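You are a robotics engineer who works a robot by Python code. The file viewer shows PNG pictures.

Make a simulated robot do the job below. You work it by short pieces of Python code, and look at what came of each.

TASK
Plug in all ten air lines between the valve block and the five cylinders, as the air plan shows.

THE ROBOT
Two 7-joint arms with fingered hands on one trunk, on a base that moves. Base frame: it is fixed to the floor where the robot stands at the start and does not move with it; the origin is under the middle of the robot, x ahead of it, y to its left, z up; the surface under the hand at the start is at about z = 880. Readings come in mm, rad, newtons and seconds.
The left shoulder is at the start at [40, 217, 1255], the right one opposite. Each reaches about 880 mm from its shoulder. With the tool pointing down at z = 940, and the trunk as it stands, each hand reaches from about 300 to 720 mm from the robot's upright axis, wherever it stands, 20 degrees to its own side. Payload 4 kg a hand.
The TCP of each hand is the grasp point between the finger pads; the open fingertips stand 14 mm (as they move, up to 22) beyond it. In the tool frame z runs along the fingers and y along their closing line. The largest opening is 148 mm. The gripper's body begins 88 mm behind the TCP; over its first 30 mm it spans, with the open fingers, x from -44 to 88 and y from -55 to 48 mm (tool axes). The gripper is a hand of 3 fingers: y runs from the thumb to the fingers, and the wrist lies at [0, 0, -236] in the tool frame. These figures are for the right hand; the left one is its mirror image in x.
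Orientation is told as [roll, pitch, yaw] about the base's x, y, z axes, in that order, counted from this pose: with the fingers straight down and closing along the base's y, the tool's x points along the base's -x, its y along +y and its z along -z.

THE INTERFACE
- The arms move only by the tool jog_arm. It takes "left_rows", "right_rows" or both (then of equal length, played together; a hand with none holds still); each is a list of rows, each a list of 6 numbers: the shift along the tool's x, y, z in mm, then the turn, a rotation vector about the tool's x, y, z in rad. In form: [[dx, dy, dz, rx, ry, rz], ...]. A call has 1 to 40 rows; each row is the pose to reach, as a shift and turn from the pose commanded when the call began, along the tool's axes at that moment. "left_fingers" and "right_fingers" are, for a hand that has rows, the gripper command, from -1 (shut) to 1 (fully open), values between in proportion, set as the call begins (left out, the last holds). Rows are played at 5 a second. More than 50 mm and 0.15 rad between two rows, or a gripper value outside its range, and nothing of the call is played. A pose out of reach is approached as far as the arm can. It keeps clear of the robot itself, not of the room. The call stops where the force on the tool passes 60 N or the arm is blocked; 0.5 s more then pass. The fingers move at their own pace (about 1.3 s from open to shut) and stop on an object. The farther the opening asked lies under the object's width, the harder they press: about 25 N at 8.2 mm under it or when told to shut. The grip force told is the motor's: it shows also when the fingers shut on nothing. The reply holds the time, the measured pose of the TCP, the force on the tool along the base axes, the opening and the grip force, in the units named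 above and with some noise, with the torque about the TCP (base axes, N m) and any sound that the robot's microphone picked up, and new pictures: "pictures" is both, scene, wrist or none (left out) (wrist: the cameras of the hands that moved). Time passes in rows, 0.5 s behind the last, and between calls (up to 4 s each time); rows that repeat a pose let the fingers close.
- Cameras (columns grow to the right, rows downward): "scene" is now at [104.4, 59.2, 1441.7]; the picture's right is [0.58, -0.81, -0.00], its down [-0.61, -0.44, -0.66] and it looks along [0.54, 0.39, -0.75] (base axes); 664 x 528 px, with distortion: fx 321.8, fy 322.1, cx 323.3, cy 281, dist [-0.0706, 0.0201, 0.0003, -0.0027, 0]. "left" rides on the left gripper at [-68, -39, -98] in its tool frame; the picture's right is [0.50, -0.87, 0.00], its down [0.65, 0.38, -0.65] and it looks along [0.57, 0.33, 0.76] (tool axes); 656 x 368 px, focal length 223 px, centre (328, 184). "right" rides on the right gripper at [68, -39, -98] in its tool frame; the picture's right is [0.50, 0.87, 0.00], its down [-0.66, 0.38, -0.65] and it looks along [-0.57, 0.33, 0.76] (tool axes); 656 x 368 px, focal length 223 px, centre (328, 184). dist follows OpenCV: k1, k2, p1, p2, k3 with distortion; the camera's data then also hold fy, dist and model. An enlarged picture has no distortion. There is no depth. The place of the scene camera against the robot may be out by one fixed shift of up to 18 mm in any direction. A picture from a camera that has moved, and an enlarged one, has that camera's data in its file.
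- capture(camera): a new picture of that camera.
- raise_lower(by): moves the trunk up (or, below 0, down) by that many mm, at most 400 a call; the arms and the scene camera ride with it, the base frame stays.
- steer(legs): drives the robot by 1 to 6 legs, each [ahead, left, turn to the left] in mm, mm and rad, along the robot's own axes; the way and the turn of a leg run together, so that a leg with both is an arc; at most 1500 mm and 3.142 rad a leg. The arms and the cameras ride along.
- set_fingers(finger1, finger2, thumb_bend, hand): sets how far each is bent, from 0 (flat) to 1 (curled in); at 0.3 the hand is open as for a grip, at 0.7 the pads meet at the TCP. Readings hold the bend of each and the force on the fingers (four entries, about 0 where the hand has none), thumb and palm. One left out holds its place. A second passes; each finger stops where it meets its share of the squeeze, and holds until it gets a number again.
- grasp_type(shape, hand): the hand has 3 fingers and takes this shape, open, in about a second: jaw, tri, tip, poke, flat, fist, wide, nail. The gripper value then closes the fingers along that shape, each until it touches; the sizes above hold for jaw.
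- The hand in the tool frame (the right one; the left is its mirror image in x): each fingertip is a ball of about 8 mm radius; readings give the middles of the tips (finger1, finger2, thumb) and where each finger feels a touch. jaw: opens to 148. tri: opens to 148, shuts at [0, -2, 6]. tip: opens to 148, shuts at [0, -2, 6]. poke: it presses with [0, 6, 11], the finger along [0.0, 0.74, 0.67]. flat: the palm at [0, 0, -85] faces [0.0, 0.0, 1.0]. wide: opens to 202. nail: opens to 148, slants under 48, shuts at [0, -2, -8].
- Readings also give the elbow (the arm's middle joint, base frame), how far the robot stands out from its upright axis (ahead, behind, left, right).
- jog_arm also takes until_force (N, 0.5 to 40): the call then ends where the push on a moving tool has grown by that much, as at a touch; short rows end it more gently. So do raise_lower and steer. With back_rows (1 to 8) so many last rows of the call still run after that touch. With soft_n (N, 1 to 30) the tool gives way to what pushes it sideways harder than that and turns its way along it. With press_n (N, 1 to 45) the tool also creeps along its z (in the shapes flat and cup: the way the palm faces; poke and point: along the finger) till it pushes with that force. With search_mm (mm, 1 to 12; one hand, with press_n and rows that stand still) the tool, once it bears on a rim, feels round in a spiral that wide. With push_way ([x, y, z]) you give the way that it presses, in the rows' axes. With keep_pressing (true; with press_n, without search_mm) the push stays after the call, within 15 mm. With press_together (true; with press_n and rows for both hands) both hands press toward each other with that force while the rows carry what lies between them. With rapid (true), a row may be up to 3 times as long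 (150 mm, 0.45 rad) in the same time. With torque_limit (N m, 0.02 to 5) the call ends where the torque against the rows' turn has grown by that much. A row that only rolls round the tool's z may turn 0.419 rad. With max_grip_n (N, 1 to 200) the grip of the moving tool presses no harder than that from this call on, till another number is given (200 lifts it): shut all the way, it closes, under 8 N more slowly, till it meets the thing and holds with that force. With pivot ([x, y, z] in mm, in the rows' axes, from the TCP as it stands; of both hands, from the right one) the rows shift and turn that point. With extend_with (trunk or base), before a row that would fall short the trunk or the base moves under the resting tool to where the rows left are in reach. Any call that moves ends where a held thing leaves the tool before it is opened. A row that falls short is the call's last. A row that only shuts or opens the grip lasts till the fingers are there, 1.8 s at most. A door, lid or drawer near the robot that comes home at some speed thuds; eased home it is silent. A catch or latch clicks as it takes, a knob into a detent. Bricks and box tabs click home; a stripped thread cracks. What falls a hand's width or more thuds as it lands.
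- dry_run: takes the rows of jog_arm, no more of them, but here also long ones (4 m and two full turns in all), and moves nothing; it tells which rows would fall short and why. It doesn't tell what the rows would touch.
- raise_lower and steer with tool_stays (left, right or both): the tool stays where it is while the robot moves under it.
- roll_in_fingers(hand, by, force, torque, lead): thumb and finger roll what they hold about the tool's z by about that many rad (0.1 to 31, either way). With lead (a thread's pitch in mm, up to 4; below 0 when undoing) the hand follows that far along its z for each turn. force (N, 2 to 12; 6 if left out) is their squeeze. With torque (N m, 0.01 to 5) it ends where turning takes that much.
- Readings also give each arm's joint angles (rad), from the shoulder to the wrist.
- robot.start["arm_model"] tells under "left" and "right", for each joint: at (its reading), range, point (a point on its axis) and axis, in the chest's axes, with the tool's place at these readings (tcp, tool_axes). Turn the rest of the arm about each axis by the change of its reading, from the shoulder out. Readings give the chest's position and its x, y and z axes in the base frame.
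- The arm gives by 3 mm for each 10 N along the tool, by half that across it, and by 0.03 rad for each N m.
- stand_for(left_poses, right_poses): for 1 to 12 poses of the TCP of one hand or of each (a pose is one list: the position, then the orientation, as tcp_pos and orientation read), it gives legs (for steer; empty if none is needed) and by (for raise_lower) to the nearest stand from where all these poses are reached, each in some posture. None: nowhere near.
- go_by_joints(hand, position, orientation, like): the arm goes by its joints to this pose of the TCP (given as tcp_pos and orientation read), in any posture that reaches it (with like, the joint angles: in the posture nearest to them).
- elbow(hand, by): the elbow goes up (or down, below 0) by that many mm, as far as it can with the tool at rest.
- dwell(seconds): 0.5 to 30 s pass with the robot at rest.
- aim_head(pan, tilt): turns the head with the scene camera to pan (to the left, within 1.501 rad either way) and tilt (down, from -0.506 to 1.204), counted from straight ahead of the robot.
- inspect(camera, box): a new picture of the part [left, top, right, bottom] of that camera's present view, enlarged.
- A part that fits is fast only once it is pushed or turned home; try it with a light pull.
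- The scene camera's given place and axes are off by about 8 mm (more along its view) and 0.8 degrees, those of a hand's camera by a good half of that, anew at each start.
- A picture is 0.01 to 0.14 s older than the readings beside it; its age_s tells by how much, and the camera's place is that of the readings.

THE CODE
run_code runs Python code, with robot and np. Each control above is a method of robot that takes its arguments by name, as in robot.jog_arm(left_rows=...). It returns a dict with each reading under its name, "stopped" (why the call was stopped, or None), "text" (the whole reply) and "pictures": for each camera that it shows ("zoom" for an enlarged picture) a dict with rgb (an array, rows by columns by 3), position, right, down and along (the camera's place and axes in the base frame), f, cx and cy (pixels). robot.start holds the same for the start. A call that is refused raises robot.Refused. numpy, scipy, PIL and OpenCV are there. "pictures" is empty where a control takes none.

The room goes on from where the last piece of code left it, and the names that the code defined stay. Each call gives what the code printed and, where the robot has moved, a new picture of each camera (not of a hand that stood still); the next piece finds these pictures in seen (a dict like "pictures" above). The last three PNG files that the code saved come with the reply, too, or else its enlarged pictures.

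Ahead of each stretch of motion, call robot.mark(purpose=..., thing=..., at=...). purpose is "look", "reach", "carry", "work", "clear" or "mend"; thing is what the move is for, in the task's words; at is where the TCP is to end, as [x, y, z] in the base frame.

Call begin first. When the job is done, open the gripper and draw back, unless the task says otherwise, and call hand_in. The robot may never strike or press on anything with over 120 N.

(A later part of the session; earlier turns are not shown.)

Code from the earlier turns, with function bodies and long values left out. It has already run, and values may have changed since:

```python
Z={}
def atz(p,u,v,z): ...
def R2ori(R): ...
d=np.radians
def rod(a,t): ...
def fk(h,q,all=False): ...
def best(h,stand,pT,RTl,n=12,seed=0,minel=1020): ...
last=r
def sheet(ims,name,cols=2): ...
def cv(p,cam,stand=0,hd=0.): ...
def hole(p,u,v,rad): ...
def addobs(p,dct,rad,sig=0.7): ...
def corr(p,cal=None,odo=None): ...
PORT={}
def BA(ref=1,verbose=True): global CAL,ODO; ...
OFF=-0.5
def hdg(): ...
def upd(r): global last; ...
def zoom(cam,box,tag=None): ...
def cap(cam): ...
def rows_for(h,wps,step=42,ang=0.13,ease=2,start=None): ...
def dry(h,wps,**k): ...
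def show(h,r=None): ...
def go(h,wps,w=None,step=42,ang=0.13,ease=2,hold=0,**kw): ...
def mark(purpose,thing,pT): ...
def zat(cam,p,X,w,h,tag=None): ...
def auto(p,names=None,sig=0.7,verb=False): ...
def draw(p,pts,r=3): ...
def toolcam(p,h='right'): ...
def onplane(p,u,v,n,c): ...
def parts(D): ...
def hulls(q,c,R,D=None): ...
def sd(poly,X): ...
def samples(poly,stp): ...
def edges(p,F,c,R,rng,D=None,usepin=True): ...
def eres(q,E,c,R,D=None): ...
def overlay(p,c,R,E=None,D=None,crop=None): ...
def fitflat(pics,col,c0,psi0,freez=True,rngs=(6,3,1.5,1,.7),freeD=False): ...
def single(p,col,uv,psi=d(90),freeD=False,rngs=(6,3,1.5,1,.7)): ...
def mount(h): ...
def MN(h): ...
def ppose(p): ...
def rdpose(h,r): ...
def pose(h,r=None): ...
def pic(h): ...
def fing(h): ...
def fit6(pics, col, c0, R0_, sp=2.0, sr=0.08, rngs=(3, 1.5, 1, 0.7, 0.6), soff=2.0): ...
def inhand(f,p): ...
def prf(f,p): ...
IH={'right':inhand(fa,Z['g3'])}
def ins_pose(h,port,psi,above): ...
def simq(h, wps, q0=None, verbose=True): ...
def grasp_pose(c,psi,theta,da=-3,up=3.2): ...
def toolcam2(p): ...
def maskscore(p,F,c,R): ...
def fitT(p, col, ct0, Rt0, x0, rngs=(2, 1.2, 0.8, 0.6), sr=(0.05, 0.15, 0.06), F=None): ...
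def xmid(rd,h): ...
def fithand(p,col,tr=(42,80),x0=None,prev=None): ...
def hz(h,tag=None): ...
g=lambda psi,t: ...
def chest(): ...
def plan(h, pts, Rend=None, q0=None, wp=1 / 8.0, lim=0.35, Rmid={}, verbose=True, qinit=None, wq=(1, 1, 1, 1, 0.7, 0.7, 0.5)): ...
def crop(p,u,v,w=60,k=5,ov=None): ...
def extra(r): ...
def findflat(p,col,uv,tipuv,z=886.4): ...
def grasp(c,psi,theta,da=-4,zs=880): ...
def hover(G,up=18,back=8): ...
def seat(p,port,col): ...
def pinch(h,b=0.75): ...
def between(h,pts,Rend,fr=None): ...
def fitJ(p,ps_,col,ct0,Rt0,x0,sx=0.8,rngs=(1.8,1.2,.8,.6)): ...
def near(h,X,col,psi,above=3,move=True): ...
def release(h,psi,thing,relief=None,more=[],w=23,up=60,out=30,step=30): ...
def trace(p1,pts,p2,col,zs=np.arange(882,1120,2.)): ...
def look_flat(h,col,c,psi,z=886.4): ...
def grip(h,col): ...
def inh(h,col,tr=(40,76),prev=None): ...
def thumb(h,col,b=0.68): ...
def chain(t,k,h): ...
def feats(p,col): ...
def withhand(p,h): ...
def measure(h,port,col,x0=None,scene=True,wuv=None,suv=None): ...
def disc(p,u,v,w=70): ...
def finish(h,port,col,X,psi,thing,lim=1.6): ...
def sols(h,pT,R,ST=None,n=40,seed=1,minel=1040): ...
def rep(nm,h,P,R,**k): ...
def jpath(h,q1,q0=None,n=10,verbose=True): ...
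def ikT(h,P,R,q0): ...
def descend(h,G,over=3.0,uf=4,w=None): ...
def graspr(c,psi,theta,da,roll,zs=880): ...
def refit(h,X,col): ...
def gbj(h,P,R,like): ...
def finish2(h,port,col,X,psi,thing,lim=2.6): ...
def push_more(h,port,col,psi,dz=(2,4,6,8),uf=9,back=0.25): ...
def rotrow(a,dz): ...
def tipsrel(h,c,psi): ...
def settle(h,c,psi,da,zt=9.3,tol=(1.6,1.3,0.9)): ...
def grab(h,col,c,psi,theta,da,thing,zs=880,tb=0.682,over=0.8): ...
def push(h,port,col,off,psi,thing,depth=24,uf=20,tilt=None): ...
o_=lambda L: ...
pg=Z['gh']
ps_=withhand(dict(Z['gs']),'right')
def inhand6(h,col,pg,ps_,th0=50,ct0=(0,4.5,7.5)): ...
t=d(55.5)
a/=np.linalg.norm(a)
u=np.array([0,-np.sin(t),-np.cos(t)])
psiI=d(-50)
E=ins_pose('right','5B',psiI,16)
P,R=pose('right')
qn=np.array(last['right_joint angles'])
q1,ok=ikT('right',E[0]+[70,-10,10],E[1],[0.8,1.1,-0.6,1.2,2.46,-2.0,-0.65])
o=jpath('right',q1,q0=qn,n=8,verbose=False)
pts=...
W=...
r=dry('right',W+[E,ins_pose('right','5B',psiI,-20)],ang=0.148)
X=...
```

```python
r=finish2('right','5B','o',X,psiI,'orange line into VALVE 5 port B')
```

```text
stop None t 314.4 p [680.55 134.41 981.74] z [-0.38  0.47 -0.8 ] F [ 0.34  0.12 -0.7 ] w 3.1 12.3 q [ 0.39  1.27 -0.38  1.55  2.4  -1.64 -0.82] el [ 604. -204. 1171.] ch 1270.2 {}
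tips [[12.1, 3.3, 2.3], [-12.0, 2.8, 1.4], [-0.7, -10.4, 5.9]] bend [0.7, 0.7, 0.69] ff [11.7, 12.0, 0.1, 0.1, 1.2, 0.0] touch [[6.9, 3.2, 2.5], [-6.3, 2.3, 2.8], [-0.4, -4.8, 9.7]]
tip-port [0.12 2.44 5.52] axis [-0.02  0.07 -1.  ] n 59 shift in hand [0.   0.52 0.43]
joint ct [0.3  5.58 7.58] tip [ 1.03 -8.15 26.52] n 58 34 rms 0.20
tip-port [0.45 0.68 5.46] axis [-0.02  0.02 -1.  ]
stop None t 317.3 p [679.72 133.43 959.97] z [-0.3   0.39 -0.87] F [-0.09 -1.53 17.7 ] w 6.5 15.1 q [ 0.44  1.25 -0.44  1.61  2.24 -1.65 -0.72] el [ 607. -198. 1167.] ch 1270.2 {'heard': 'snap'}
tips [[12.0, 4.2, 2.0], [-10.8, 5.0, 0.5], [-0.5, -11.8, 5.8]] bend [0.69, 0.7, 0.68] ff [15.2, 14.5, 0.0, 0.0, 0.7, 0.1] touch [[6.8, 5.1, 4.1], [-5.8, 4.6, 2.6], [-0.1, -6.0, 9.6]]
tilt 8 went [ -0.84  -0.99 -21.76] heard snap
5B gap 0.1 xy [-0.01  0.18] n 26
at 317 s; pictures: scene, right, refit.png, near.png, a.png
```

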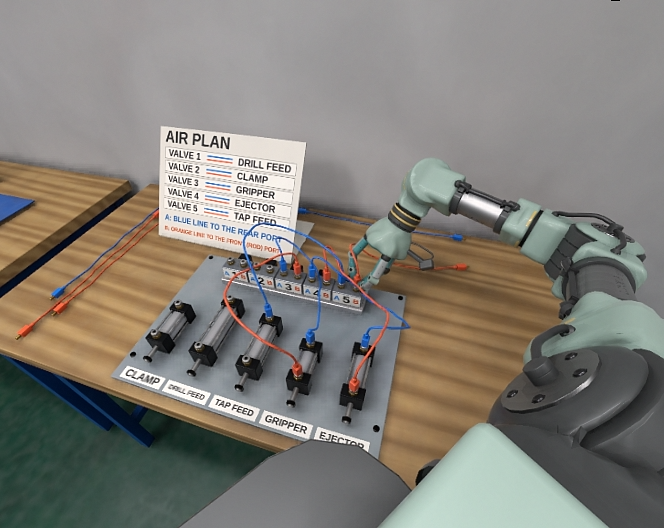

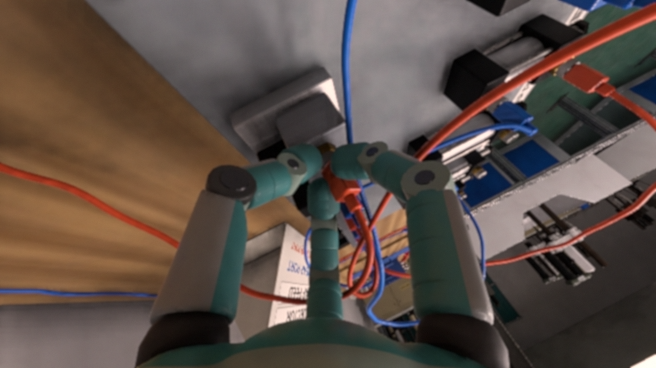

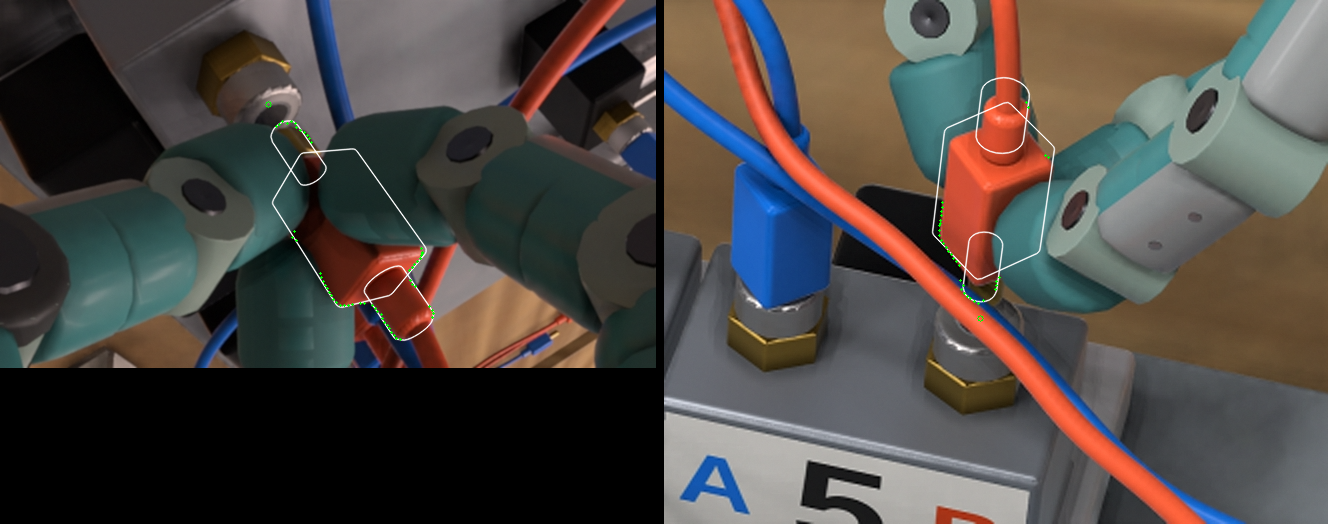

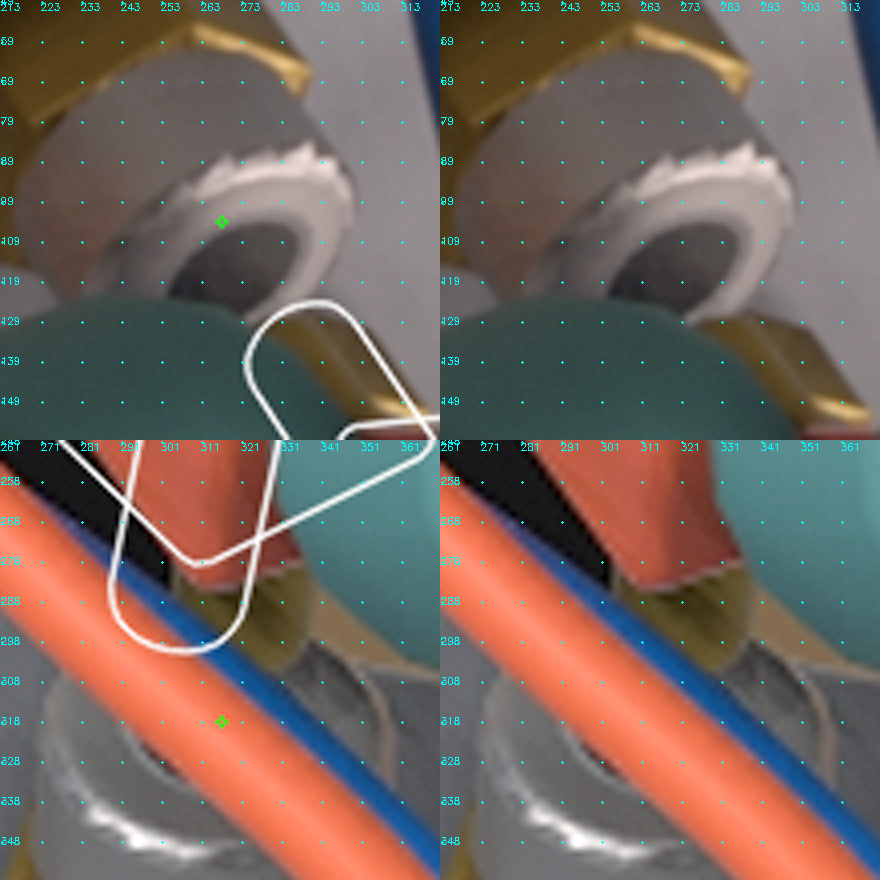

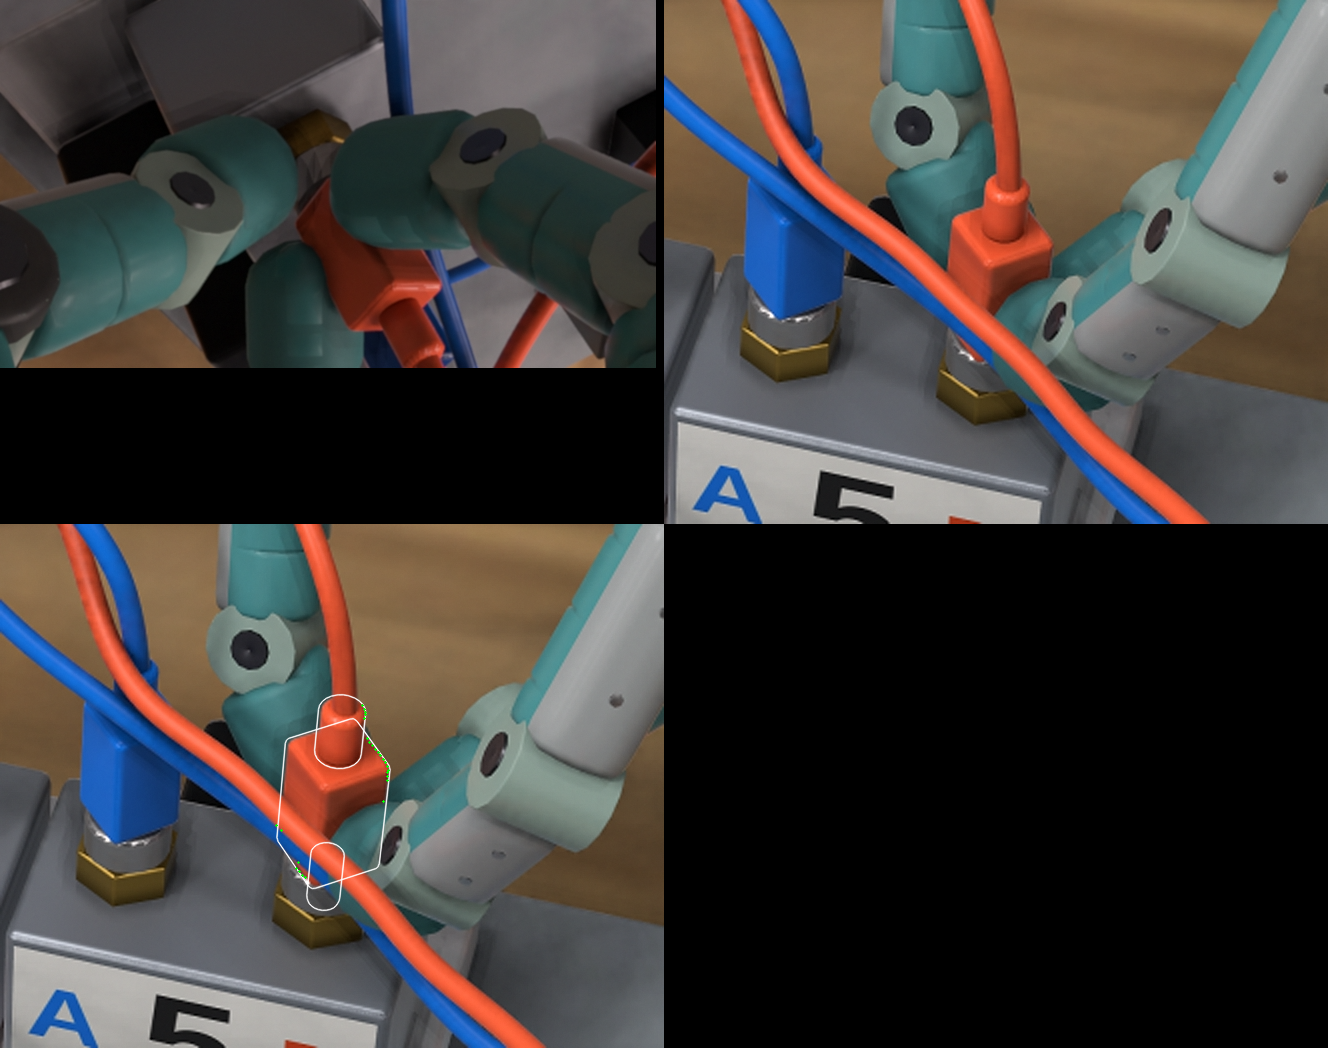

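```python
r=release('right',psiI,'orange line at VALVE 5 port B',up=100,out=72,w=25);fing('right')
im=seat(zat('scene',cap('scene'),PORT['5B']+[0,0,15],50,40),'5B','o')
sheet([im,zoom('scene',[300,195,500,355],'s1'),zoom('scene',[442,252,480,282],'s2')],'a.png')
```

```text
stop None t 319.8 p [ 726.96   80.77 1060.74] z [-0.3   0.38 -0.87] F [ 0.56 -0.25 -0.5 ] w 25.4 0.1 q [ 0.64  1.4  -0.46  1.48  2.54 -1.96 -0.67] el [ 612. -213. 1227.] ch 1269.4 {}
heard None
tips [[17.7, 11.4, 6.3], [-18.6, 10.0, 6.4], [1.2, -19.4, 6.4]] bend [0.63, 0.63, 0.63] ff [0.0, 0.1, 0.0, 0.1, 0.0, 0.0] touch None
5B gap -0.0 xy [0.08 0.18] n 78
at 320 s; pictures: scene, right, a.png
```

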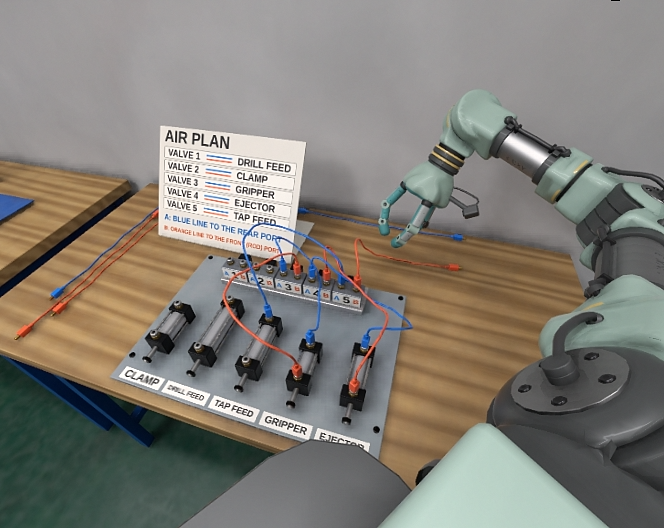

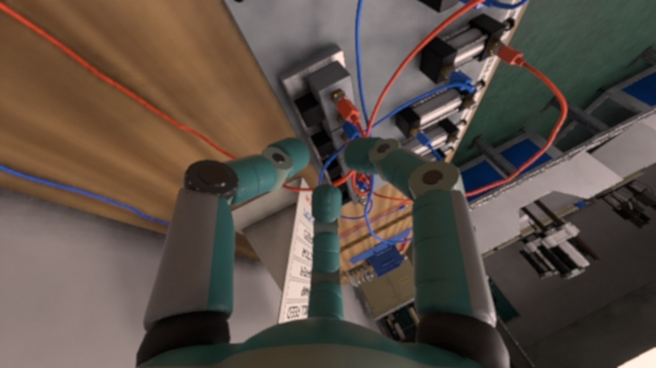

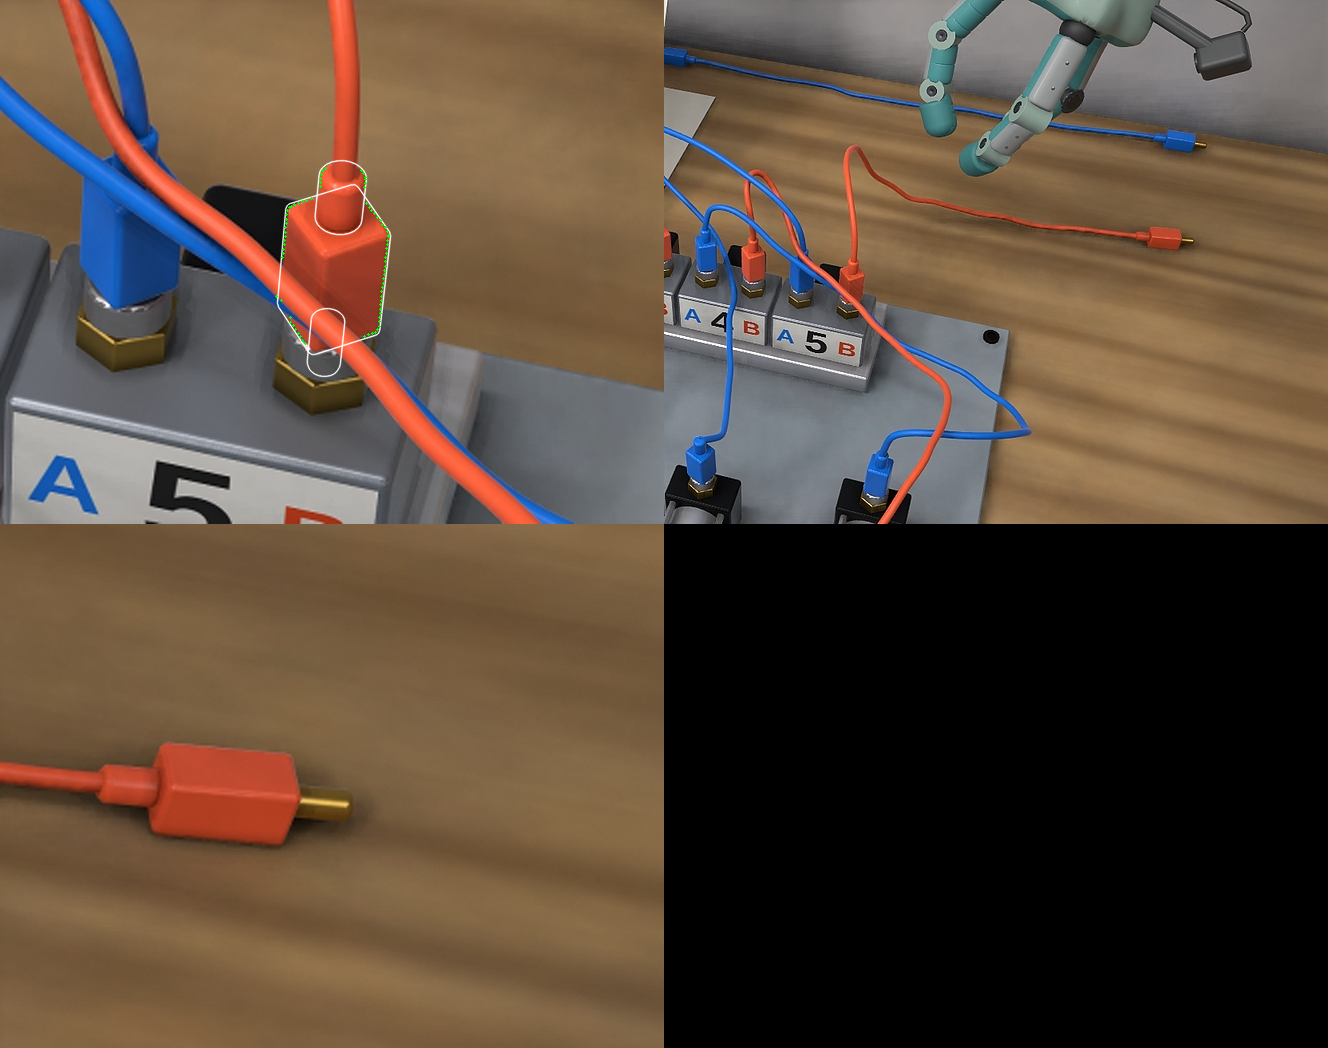

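```python
f=findflat(Z['s2'],'o',(225,270),(352,281));c=f['c'].copy();psi=f['psi'];psiG=psi+d(3)
G=grasp(c,psiG,d(49),da=-4.5);H=hover(G,25,8);P,R=pose('right')
W=between('right',[[755,55,1058],[805,5,1015],[c[0]-12,c[1]+28,955],H[0]],H[1],fr=[.15,.55,.93,1])
print(simq('right',W+[G],verbose=False));r=dry('right',W+[G])
thing='orange line, plug for TAP FEED front port'
if 'every row' in r['text'] and f['rms']<0.5 and f['n'][0]>80:
    mark('reach',thing,H[0]);go('right',W,w=24,ang=0.13)
    f=look_flat('right','o',c,psi)
    if np.linalg.norm(f['c']-c)<5 and f['n'][0]>30:
        c=0.75*f['c']+0.25*c
        f=grab('right','o',c,psiG,d(49),-4.3,thing)
```

```text
plug [867.26 -79.19 886.4 ] psi -82.2 rms 0.33 [157]
[ 0.88  0.93 -0.95  0.84  1.39 -2.31 -0.15]
14 every row is in reach
right fingertips at the last pose, as now bent (base frame): [[841.0, 140.0, 890.0], [874.0, 155.0, 891.0], [866.0, 129.0, 914.0]]
stop None t 323.1 p [864.51 -68.13 926.72] z [ 0.14 -0.74 -0.65] F [-0.24  0.27 -0.9 ] w 23.8 0.0 q [ 0.95  0.99 -1.05  0.93  1.55 -2.41 -0.04] el [ 628.  -76. 1148.] ch 1267.4 {}
plug [868.23 -82.18 886.4 ] psi -82.7 rms 0.14 [91] moved [ 0.97 -3.  ]
stop None t 324.9 p [868.97 -78.38 901.21] z [ 0.14 -0.74 -0.65] F [-0.49 -0.29  0.2 ] w 23.8 0.0 q [ 0.92  0.96 -1.06  0.85  1.45 -2.27 -0.15] el [ 623.  -74. 1137.] ch 1267.4 {}
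tips [[16.9, 10.6, 5.9], [-16.6, 9.8, 6.3], [0.0, -18.7, 5.3]] bend [0.64, 0.64, 0.64] ff [0.0, 0.0, 0.1, 0.0, 0.1, 0.1] touch None
off [ 1.71 -0.79 -0.05]
tips [[-4.6, -15.5, 9.9], [-4.7, 18.5, 9.8]]
tips [[16.9, 10.6, 5.9], [-16.6, 9.8, 6.3], [0.0, -18.7, 5.3]] bend [0.64, 0.64, 0.64] ff [0.0, 0.2, 0.0, 0.0, 0.0, 0.0] touch None
tips [[-7.4, -17.2, 8.8], [-7.5, 16.8, 8.7]]
stop None t 326.2 p [866.83 -76.18 899.96] z [ 0.14 -0.74 -0.65] F [-0.04  0.63 -0.1 ] w 9.0 12.1 q [ 0.91  0.96 -1.06  0.86  1.46 -2.28 -0.14] el [ 623.  -74. 1137.] ch 1267.4 {}
tips [[12.8, 2.3, 2.9], [-12.3, 2.6, 3.2], [0.0, -18.7, 5.3]] bend [0.7, 0.7, 0.64] ff [11.7, 11.6, 0.0, 0.1, 0.0, 0.1] touch [[5.8, 2.0, 3.2], [-6.6, 1.4, 2.4], None]
ct [-0.02 -0.11  8.79] theta 45.0 side 0.8 roll 1.4 tip [  0.31 -16.64  25.35] | pinch a,u [-5.87  2.25] thumb [10.66 15.62] | bias -0.10 rms 0.13 n 79 sdrot [1.8  0.78 0.45]
at 326 s; pictures: scene, right, a.png
```

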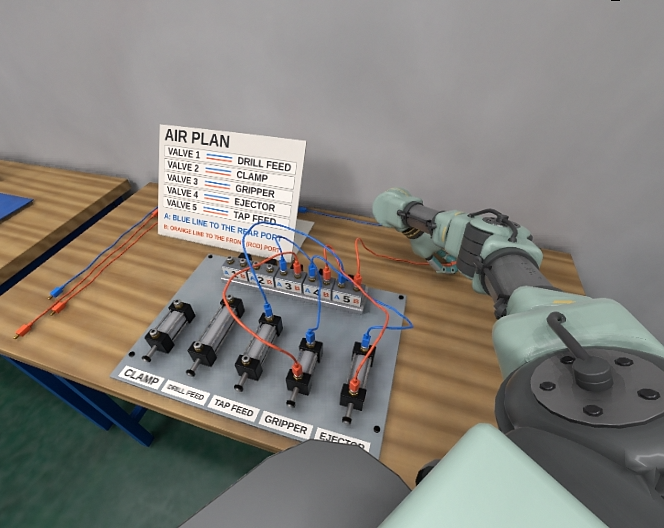

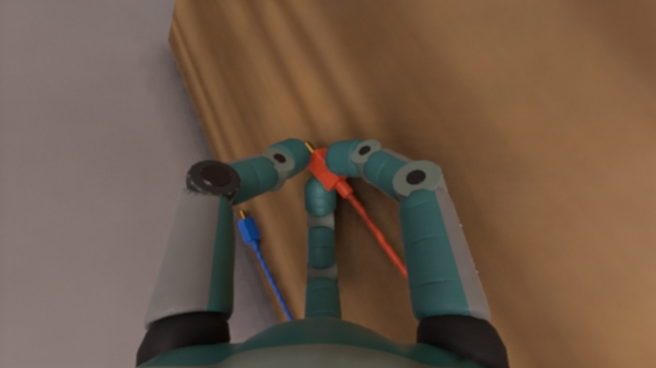

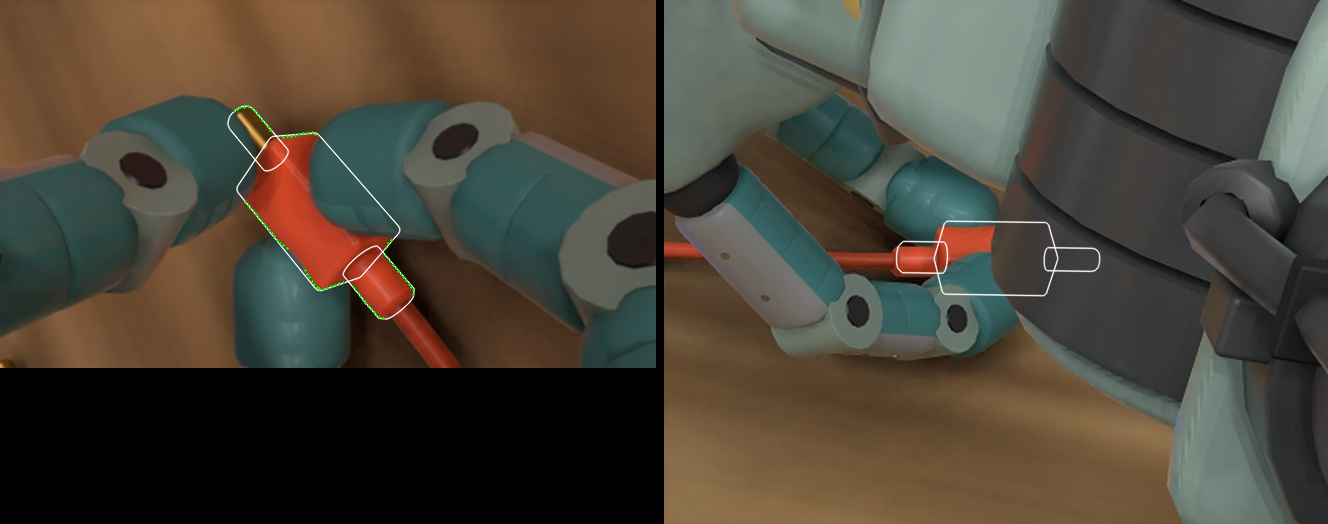

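```python
settle.__defaults__=(9.3,(2.4,2.2,1.1))
f=thumb('right','o',0.686)
psiI=d(-30);E=ins_pose('right','taF',psiI,18);P,R=pose('right');print(E[0],E[1][:,2])
pts=[P+[-4,4,25],[830,-45,995],[750,15,1085],[660,90,1130],[570,170,1125],[510,235,1085],[474,276,1030],E[0]]
W=between('right',pts,E[1],fr=[0,.12,.38,.65,.88,.98,1,1])
for p_,R_ in W: print(p_.round(),R_[:,2],'cam',(p_+R_@[68,-39,-98]).round(),'wr',(p_+R_@[0,0,-236]).round(),'thk',(p_+R_@[0,-50,-38]).round())
r=dry('right',W+[ins_pose('right','taF',psiI,-20)]);print(simq('right',W,verbose=False))
if 'every row' in r['text'] and 48<np.degrees(np.arcsin(IH['right'][1][2,0]))<62:
    mark('carry','orange line to TAP FEED front port',E[0]);go('right',W,step=36,ang=0.12);fing('right');print(pose('right')[0]-E[0])
    X=measure('right','taF','o')
```

```text
stop None t 327.2 p [866.86 -76.08 899.96] z [ 0.14 -0.74 -0.65] F [0.58 0.26 0.3 ] w 3.6 14.2 q [ 0.91  0.96 -1.06  0.86  1.46 -2.28 -0.14] el [ 623.  -74. 1137.] ch 1267.4 {}
tips [[12.3, 3.9, 3.6], [-12.6, 3.9, 2.6], [0.6, -10.0, 6.7]] bend [0.69, 0.69, 0.7] ff [11.9, 12.1, 0.0, 0.1, 3.5, 0.1] touch [[6.2, 3.4, 4.0], [-6.5, 5.2, 2.9], [-0.2, -6.2, 9.4]]
ct [-0.01  4.26 10.15] theta 55.3 side 2.2 roll -6.2 tip [ 0.88 -9.05 29.38] | pinch a,u [-5.6   4.28] thumb [ 5.3  13.57] | bias -0.10 rms 0.19 n 59 sdrot [2.59 0.62 0.53]
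[456.44 292.27 991.22] [-0.44  0.36 -0.82]
[863. -72. 925.] [ 0.14 -0.74 -0.65] cam [ 787.  -37. 1019.] wr [ 830.  103. 1079.] thk [864. -76. 988.]
[830. -45. 995.] [ 0.13 -0.62 -0.77] cam [ 762.  -31. 1099.] wr [ 800.  102. 1177.] thk [ 837.  -58. 1056.]
[ 750.   15. 1085.] [ 0.03 -0.32 -0.95] cam [ 705.  -17. 1198.] wr [ 743.   90. 1309.] thk [ 772.  -15. 1136.]
[ 660.   90. 1130.] [-0.15  0.01 -0.99] cam [ 647.   16. 1230.] wr [ 695.   87. 1363.] thk [ 697.   51. 1162.]
[ 570.  170. 1125.] [-0.34  0.26 -0.91] cam [ 586.   70. 1199.] wr [ 650.  109. 1339.] thk [ 617.  130. 1138.]
[ 510.  235. 1085.] [-0.42  0.35 -0.84] cam [ 537.  128. 1144.] wr [ 610.  154. 1283.] thk [ 560.  197. 1090.]
[ 474.  276. 1030.] [-0.44  0.36 -0.82] cam [ 503.  168. 1086.] wr [ 578.  191. 1224.] thk [ 525.  239. 1033.]
[456. 292. 991.] [-0.44  0.36 -0.82] cam [ 486.  184. 1047.] wr [ 561.  207. 1185.] thk [507. 255. 994.]
21 every row is in reach
right fingertips at the last pose, as now bent (base frame): [[360.0, 389.0, 954.0], [368.0, 412.0, 955.0], [373.0, 398.0, 943.0]]
[ 0.75  0.83 -0.7   2.04  2.04 -1.74 -0.1 ]
stop None t 332.7 p [457.89 292.37 992.6 ] z [-0.43  0.37 -0.82] F [-0.05  0.22  0.5 ] w 2.6 11.9 q [ 1.17  1.01 -1.3   2.05  2.   -1.26 -0.28] el [ 638.  -64. 1185.] ch 1265.4 {}
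tips [[12.3, 3.9, 3.6], [-10.7, 5.4, 2.8], [-0.3, -8.9, 5.8]] bend [0.69, 0.69, 0.7] ff [11.2, 11.2, 0.0, 0.0, 2.3, 0.0] touch [[6.1, 4.6, 3.6], [-6.8, 4.7, 2.9], [0.2, -3.9, 9.8]]
[1.45 0.09 1.38]
ct [-0.01  4.5   8.95] theta 58.4 side 0.7 roll -1.4 tip [ 0.26 -7.76 28.88] | pinch a,u [-4.96  2.87] thumb [ 4.34 13.07] | bias -0.24 rms 0.09 n 55 sdrot [1.94 0.52 0.39]
wrist hole [ 0.08 -0.72  0.  ] scene hole [-0.19  0.11  0.  ] tri [-0.07  0.18 -0.57] [0.2, 0.2]
joint ct [0.12 4.31 8.65] tip [ 0.59 -8.31 28.35] n 57 41 rms 0.11
port [-0.17  0.05 -0.68] tip-port [ 1.94  0.39 21.31] axis [-0.01  0.04 -1.  ]
at 333 s; pictures: scene, right, a.png
```

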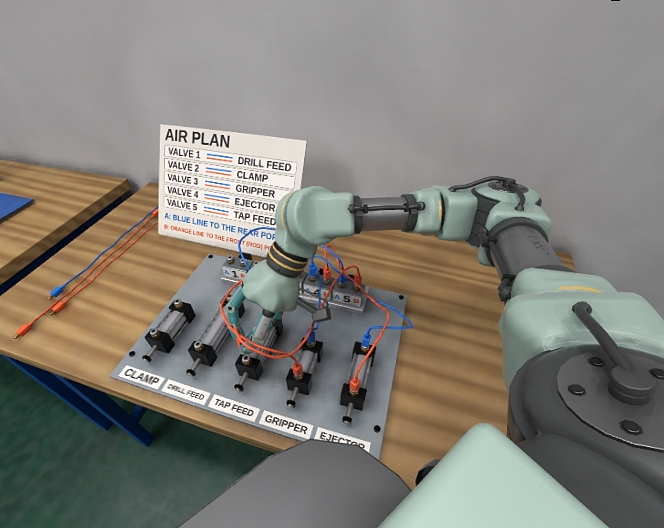

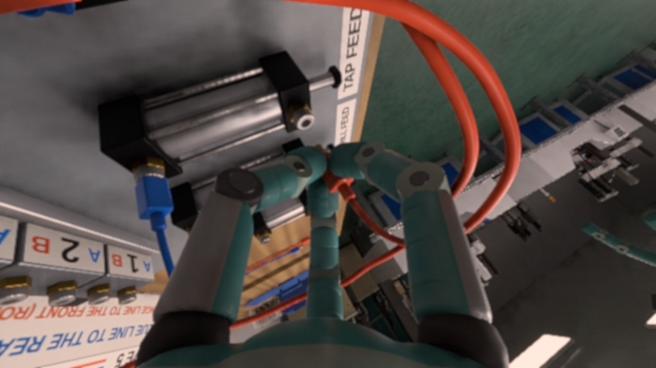

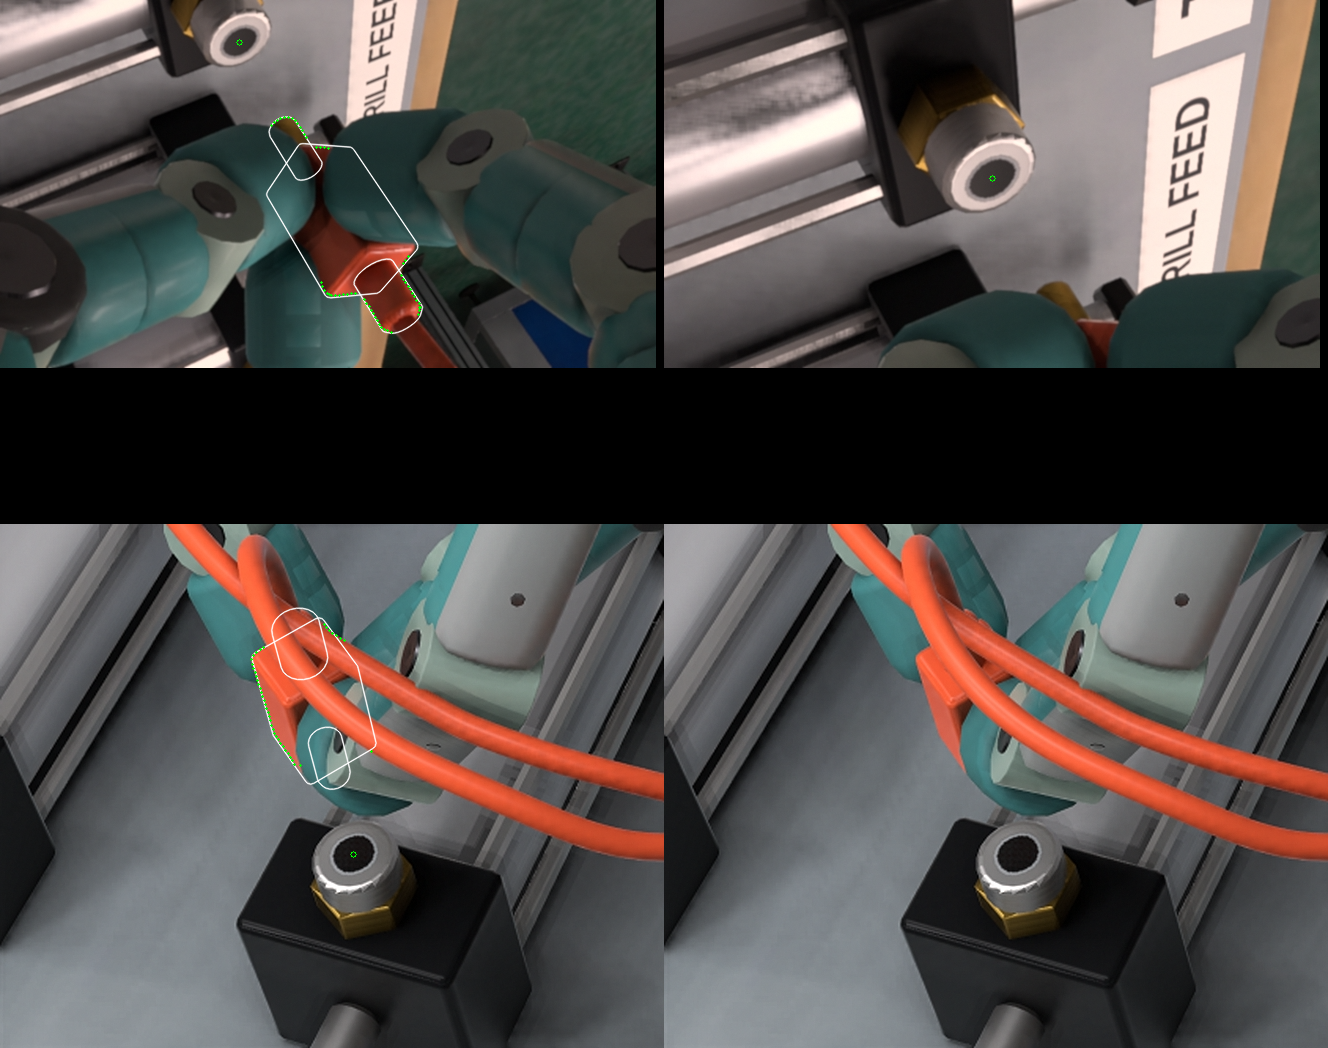

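```python
sheet([zoom('scene',[210,240,380,385],'t'),zoom('scene',[275,275,355,355],'t2')],'a.png')
```

```text
at 333 s; pictures: a.png
```

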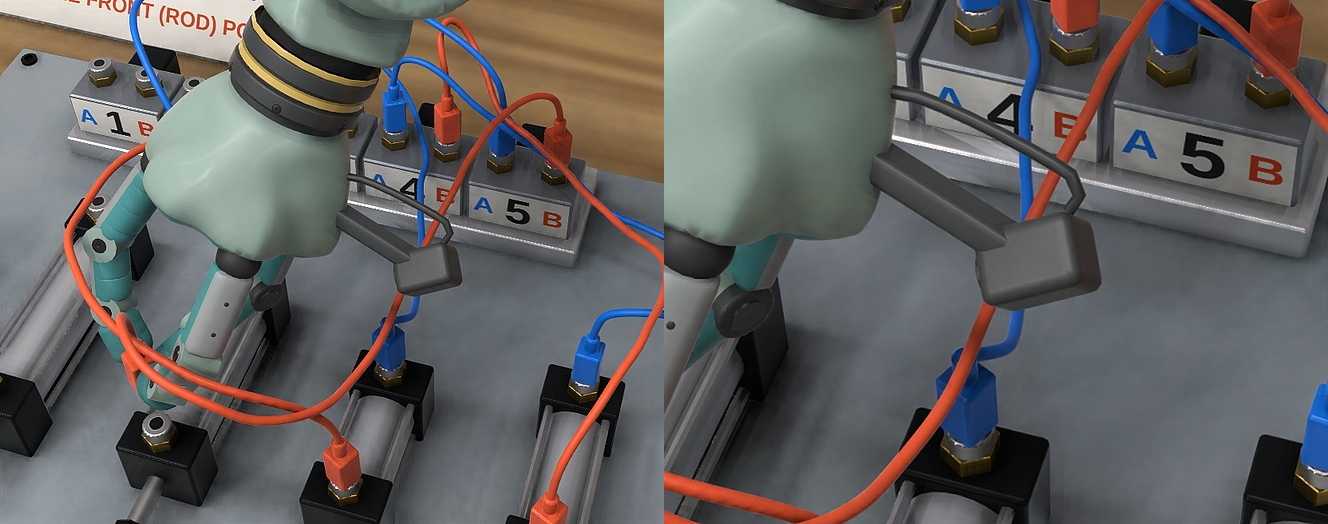

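```python
r=finish2('right','taF','o',X,psiI,'orange line into TAP FEED front port')
```

```text
stop None t 333.9 p [456.08 292.32 973.18] z [-0.46  0.29 -0.84] F [0.22 0.46 0.2 ] w 2.6 11.8 q [ 1.16  0.95 -1.33  1.98  2.05 -1.32 -0.38] el [ 637.  -47. 1181.] ch 1265.4 {}
tips [[12.3, 3.9, 3.6], [-10.7, 5.4, 2.8], [-0.3, -8.9, 5.8]] bend [0.69, 0.69, 0.7] ff [11.2, 11.2, 0.1, 0.1, 2.3, 0.0] touch [[5.7, 4.2, 2.3], [-7.4, 5.2, 2.3], [-0.2, -3.5, 9.9]]
tip-port [-0.5  -1.15  1.65] axis [-0.02  0.01 -1.  ] n 50 shift in hand [-0.01  0.08  0.05]
joint ct [-0.99  5.23 10.43] tip [-0.26 -7.33 30.16] n 49 15 rms 0.13
tip-port [-1.25  0.22  0.66] axis [-0.01 -0.01 -1.  ]
refit disagrees, NOT pushed
at 334 s; pictures: scene, right, a.png, refit.png, near.png
```

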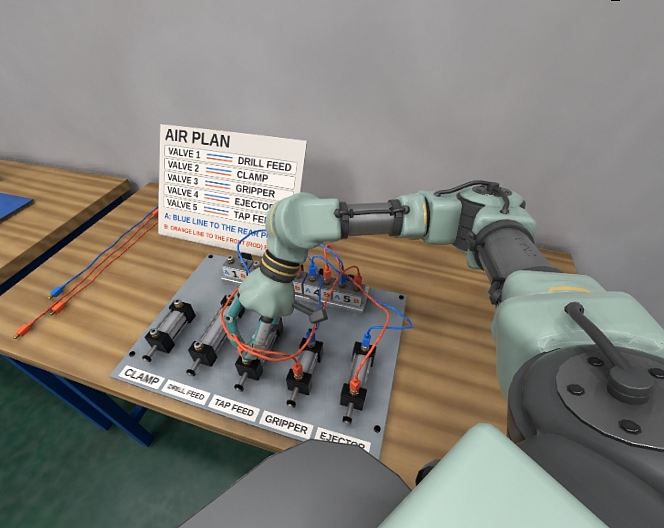

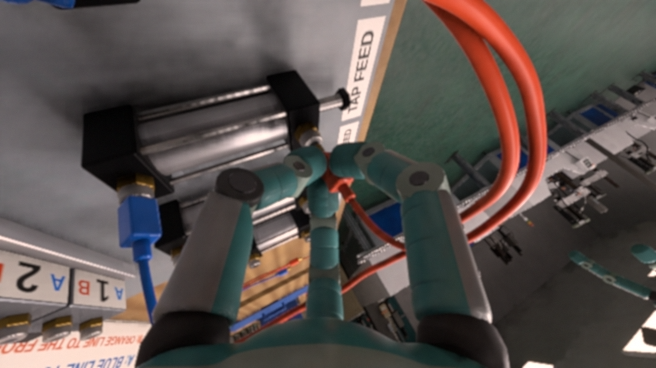

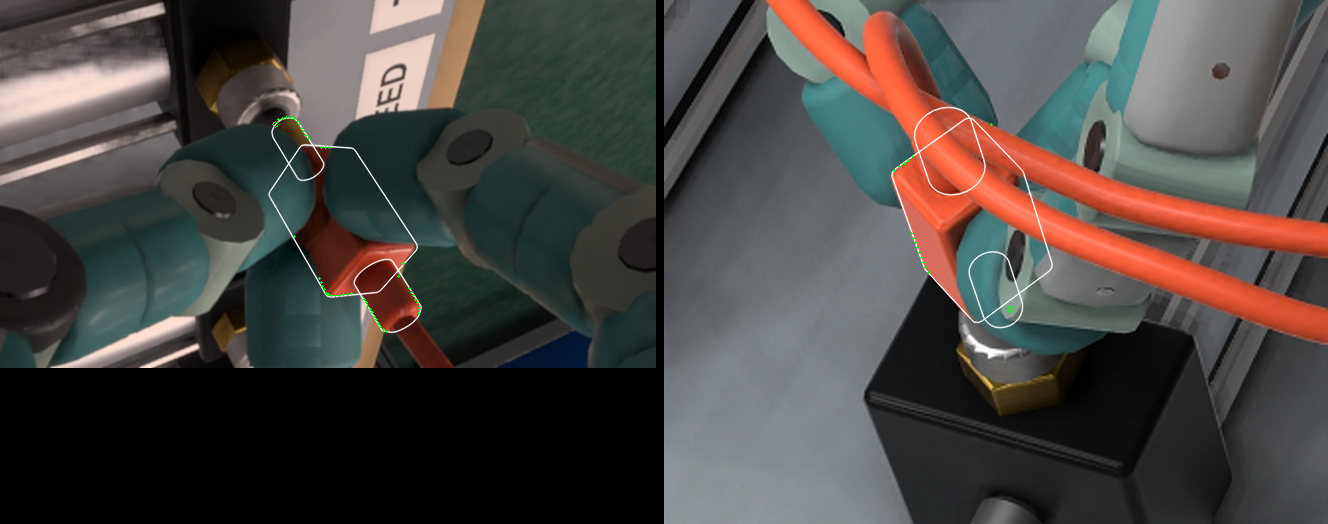

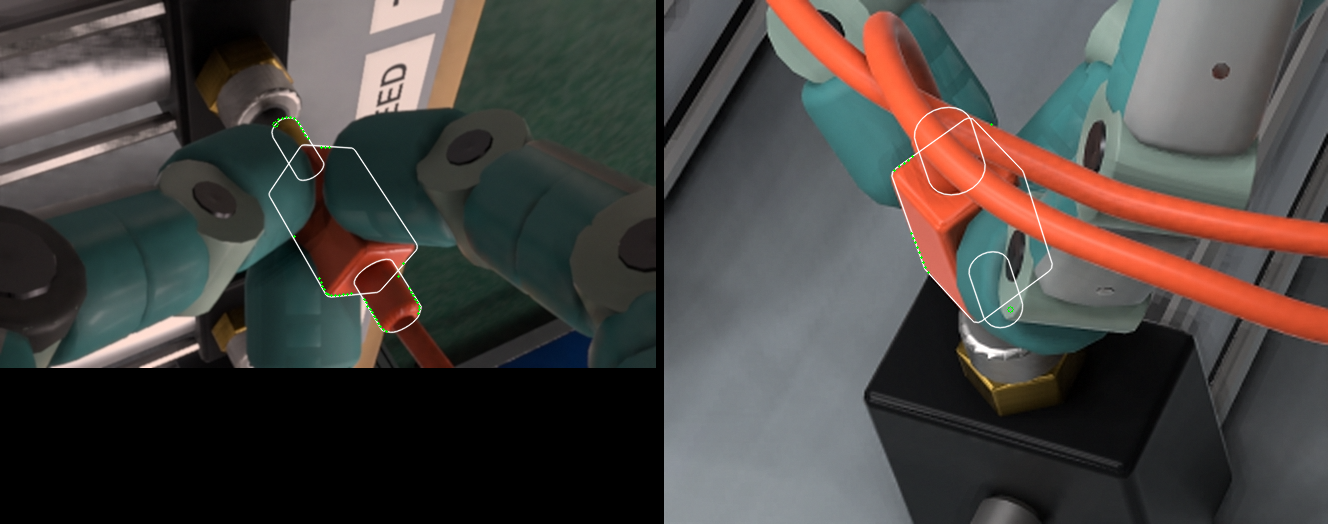

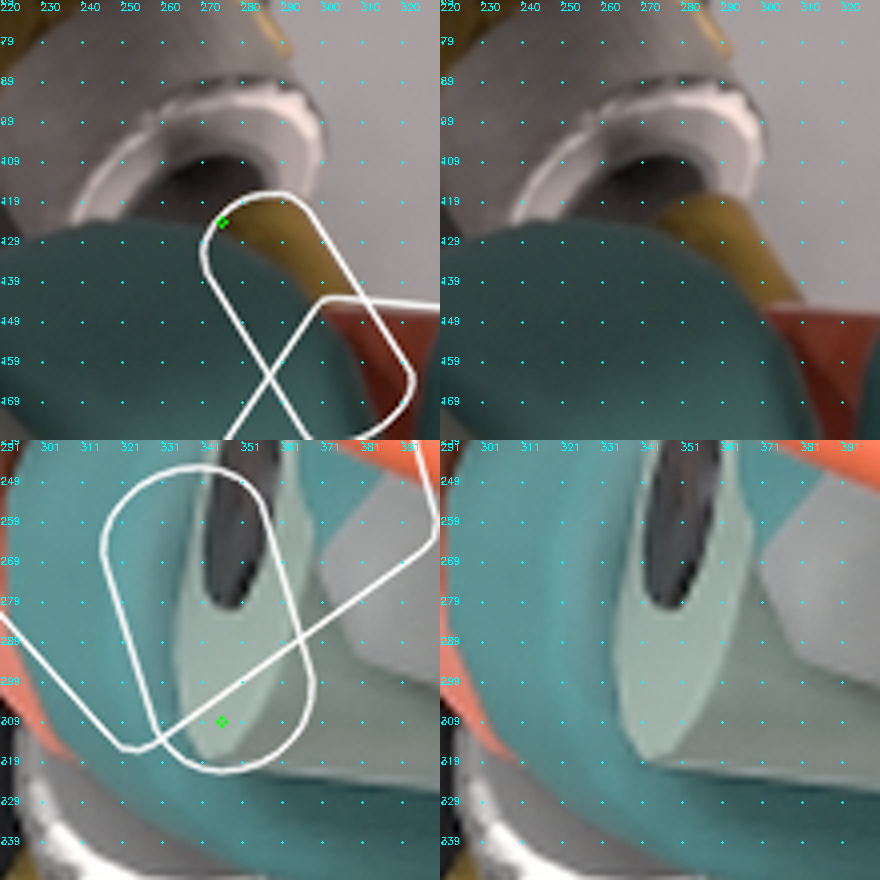

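```python
Xw=atz(corr(Z['nh']),268-OFF,121-OFF,X[2]);print(Xw-X, r)
off=0.5*r[1]+0.5*(r[0]-(Xw-X));print(off)
off[2]=1.5
if np.linalg.norm(off[:2])<2.3: r=push('right','taF','o',off,psiI,'orange line into TAP FEED front port')
```

```text
[ 1.47 -1.47  0.  ] (array([-0.5 , -1.15,  1.65]), array([-1.25,  0.22,  0.66]))
[-1.61  0.27  1.15]
stop None t 336.9 p [454.9  293.88 956.47] z [-0.42  0.27 -0.87] F [-0.21 -2.01 15.9 ] w 13.9 15.3 q [ 1.16  0.93 -1.35  1.97  1.99 -1.34 -0.33] el [ 635.  -39. 1175.] ch 1265.7 {'heard': 'snap'}
tips [[11.4, 5.4, 2.0], [-10.7, 5.4, 2.8], [0.0, -21.9, 8.0]] bend [0.69, 0.7, 0.65] ff [16.0, 14.1, 0.1, 0.0, 0.0, 0.0] touch [[7.7, 5.4, 3.2], [-6.0, 4.9, 2.2], None]
tilt 4 went [ -1.18   1.56 -16.71] heard snap
taF gap 0.9 xy [ 0.32 -0.51] n 22
at 337 s; pictures: scene, right, a.png
```

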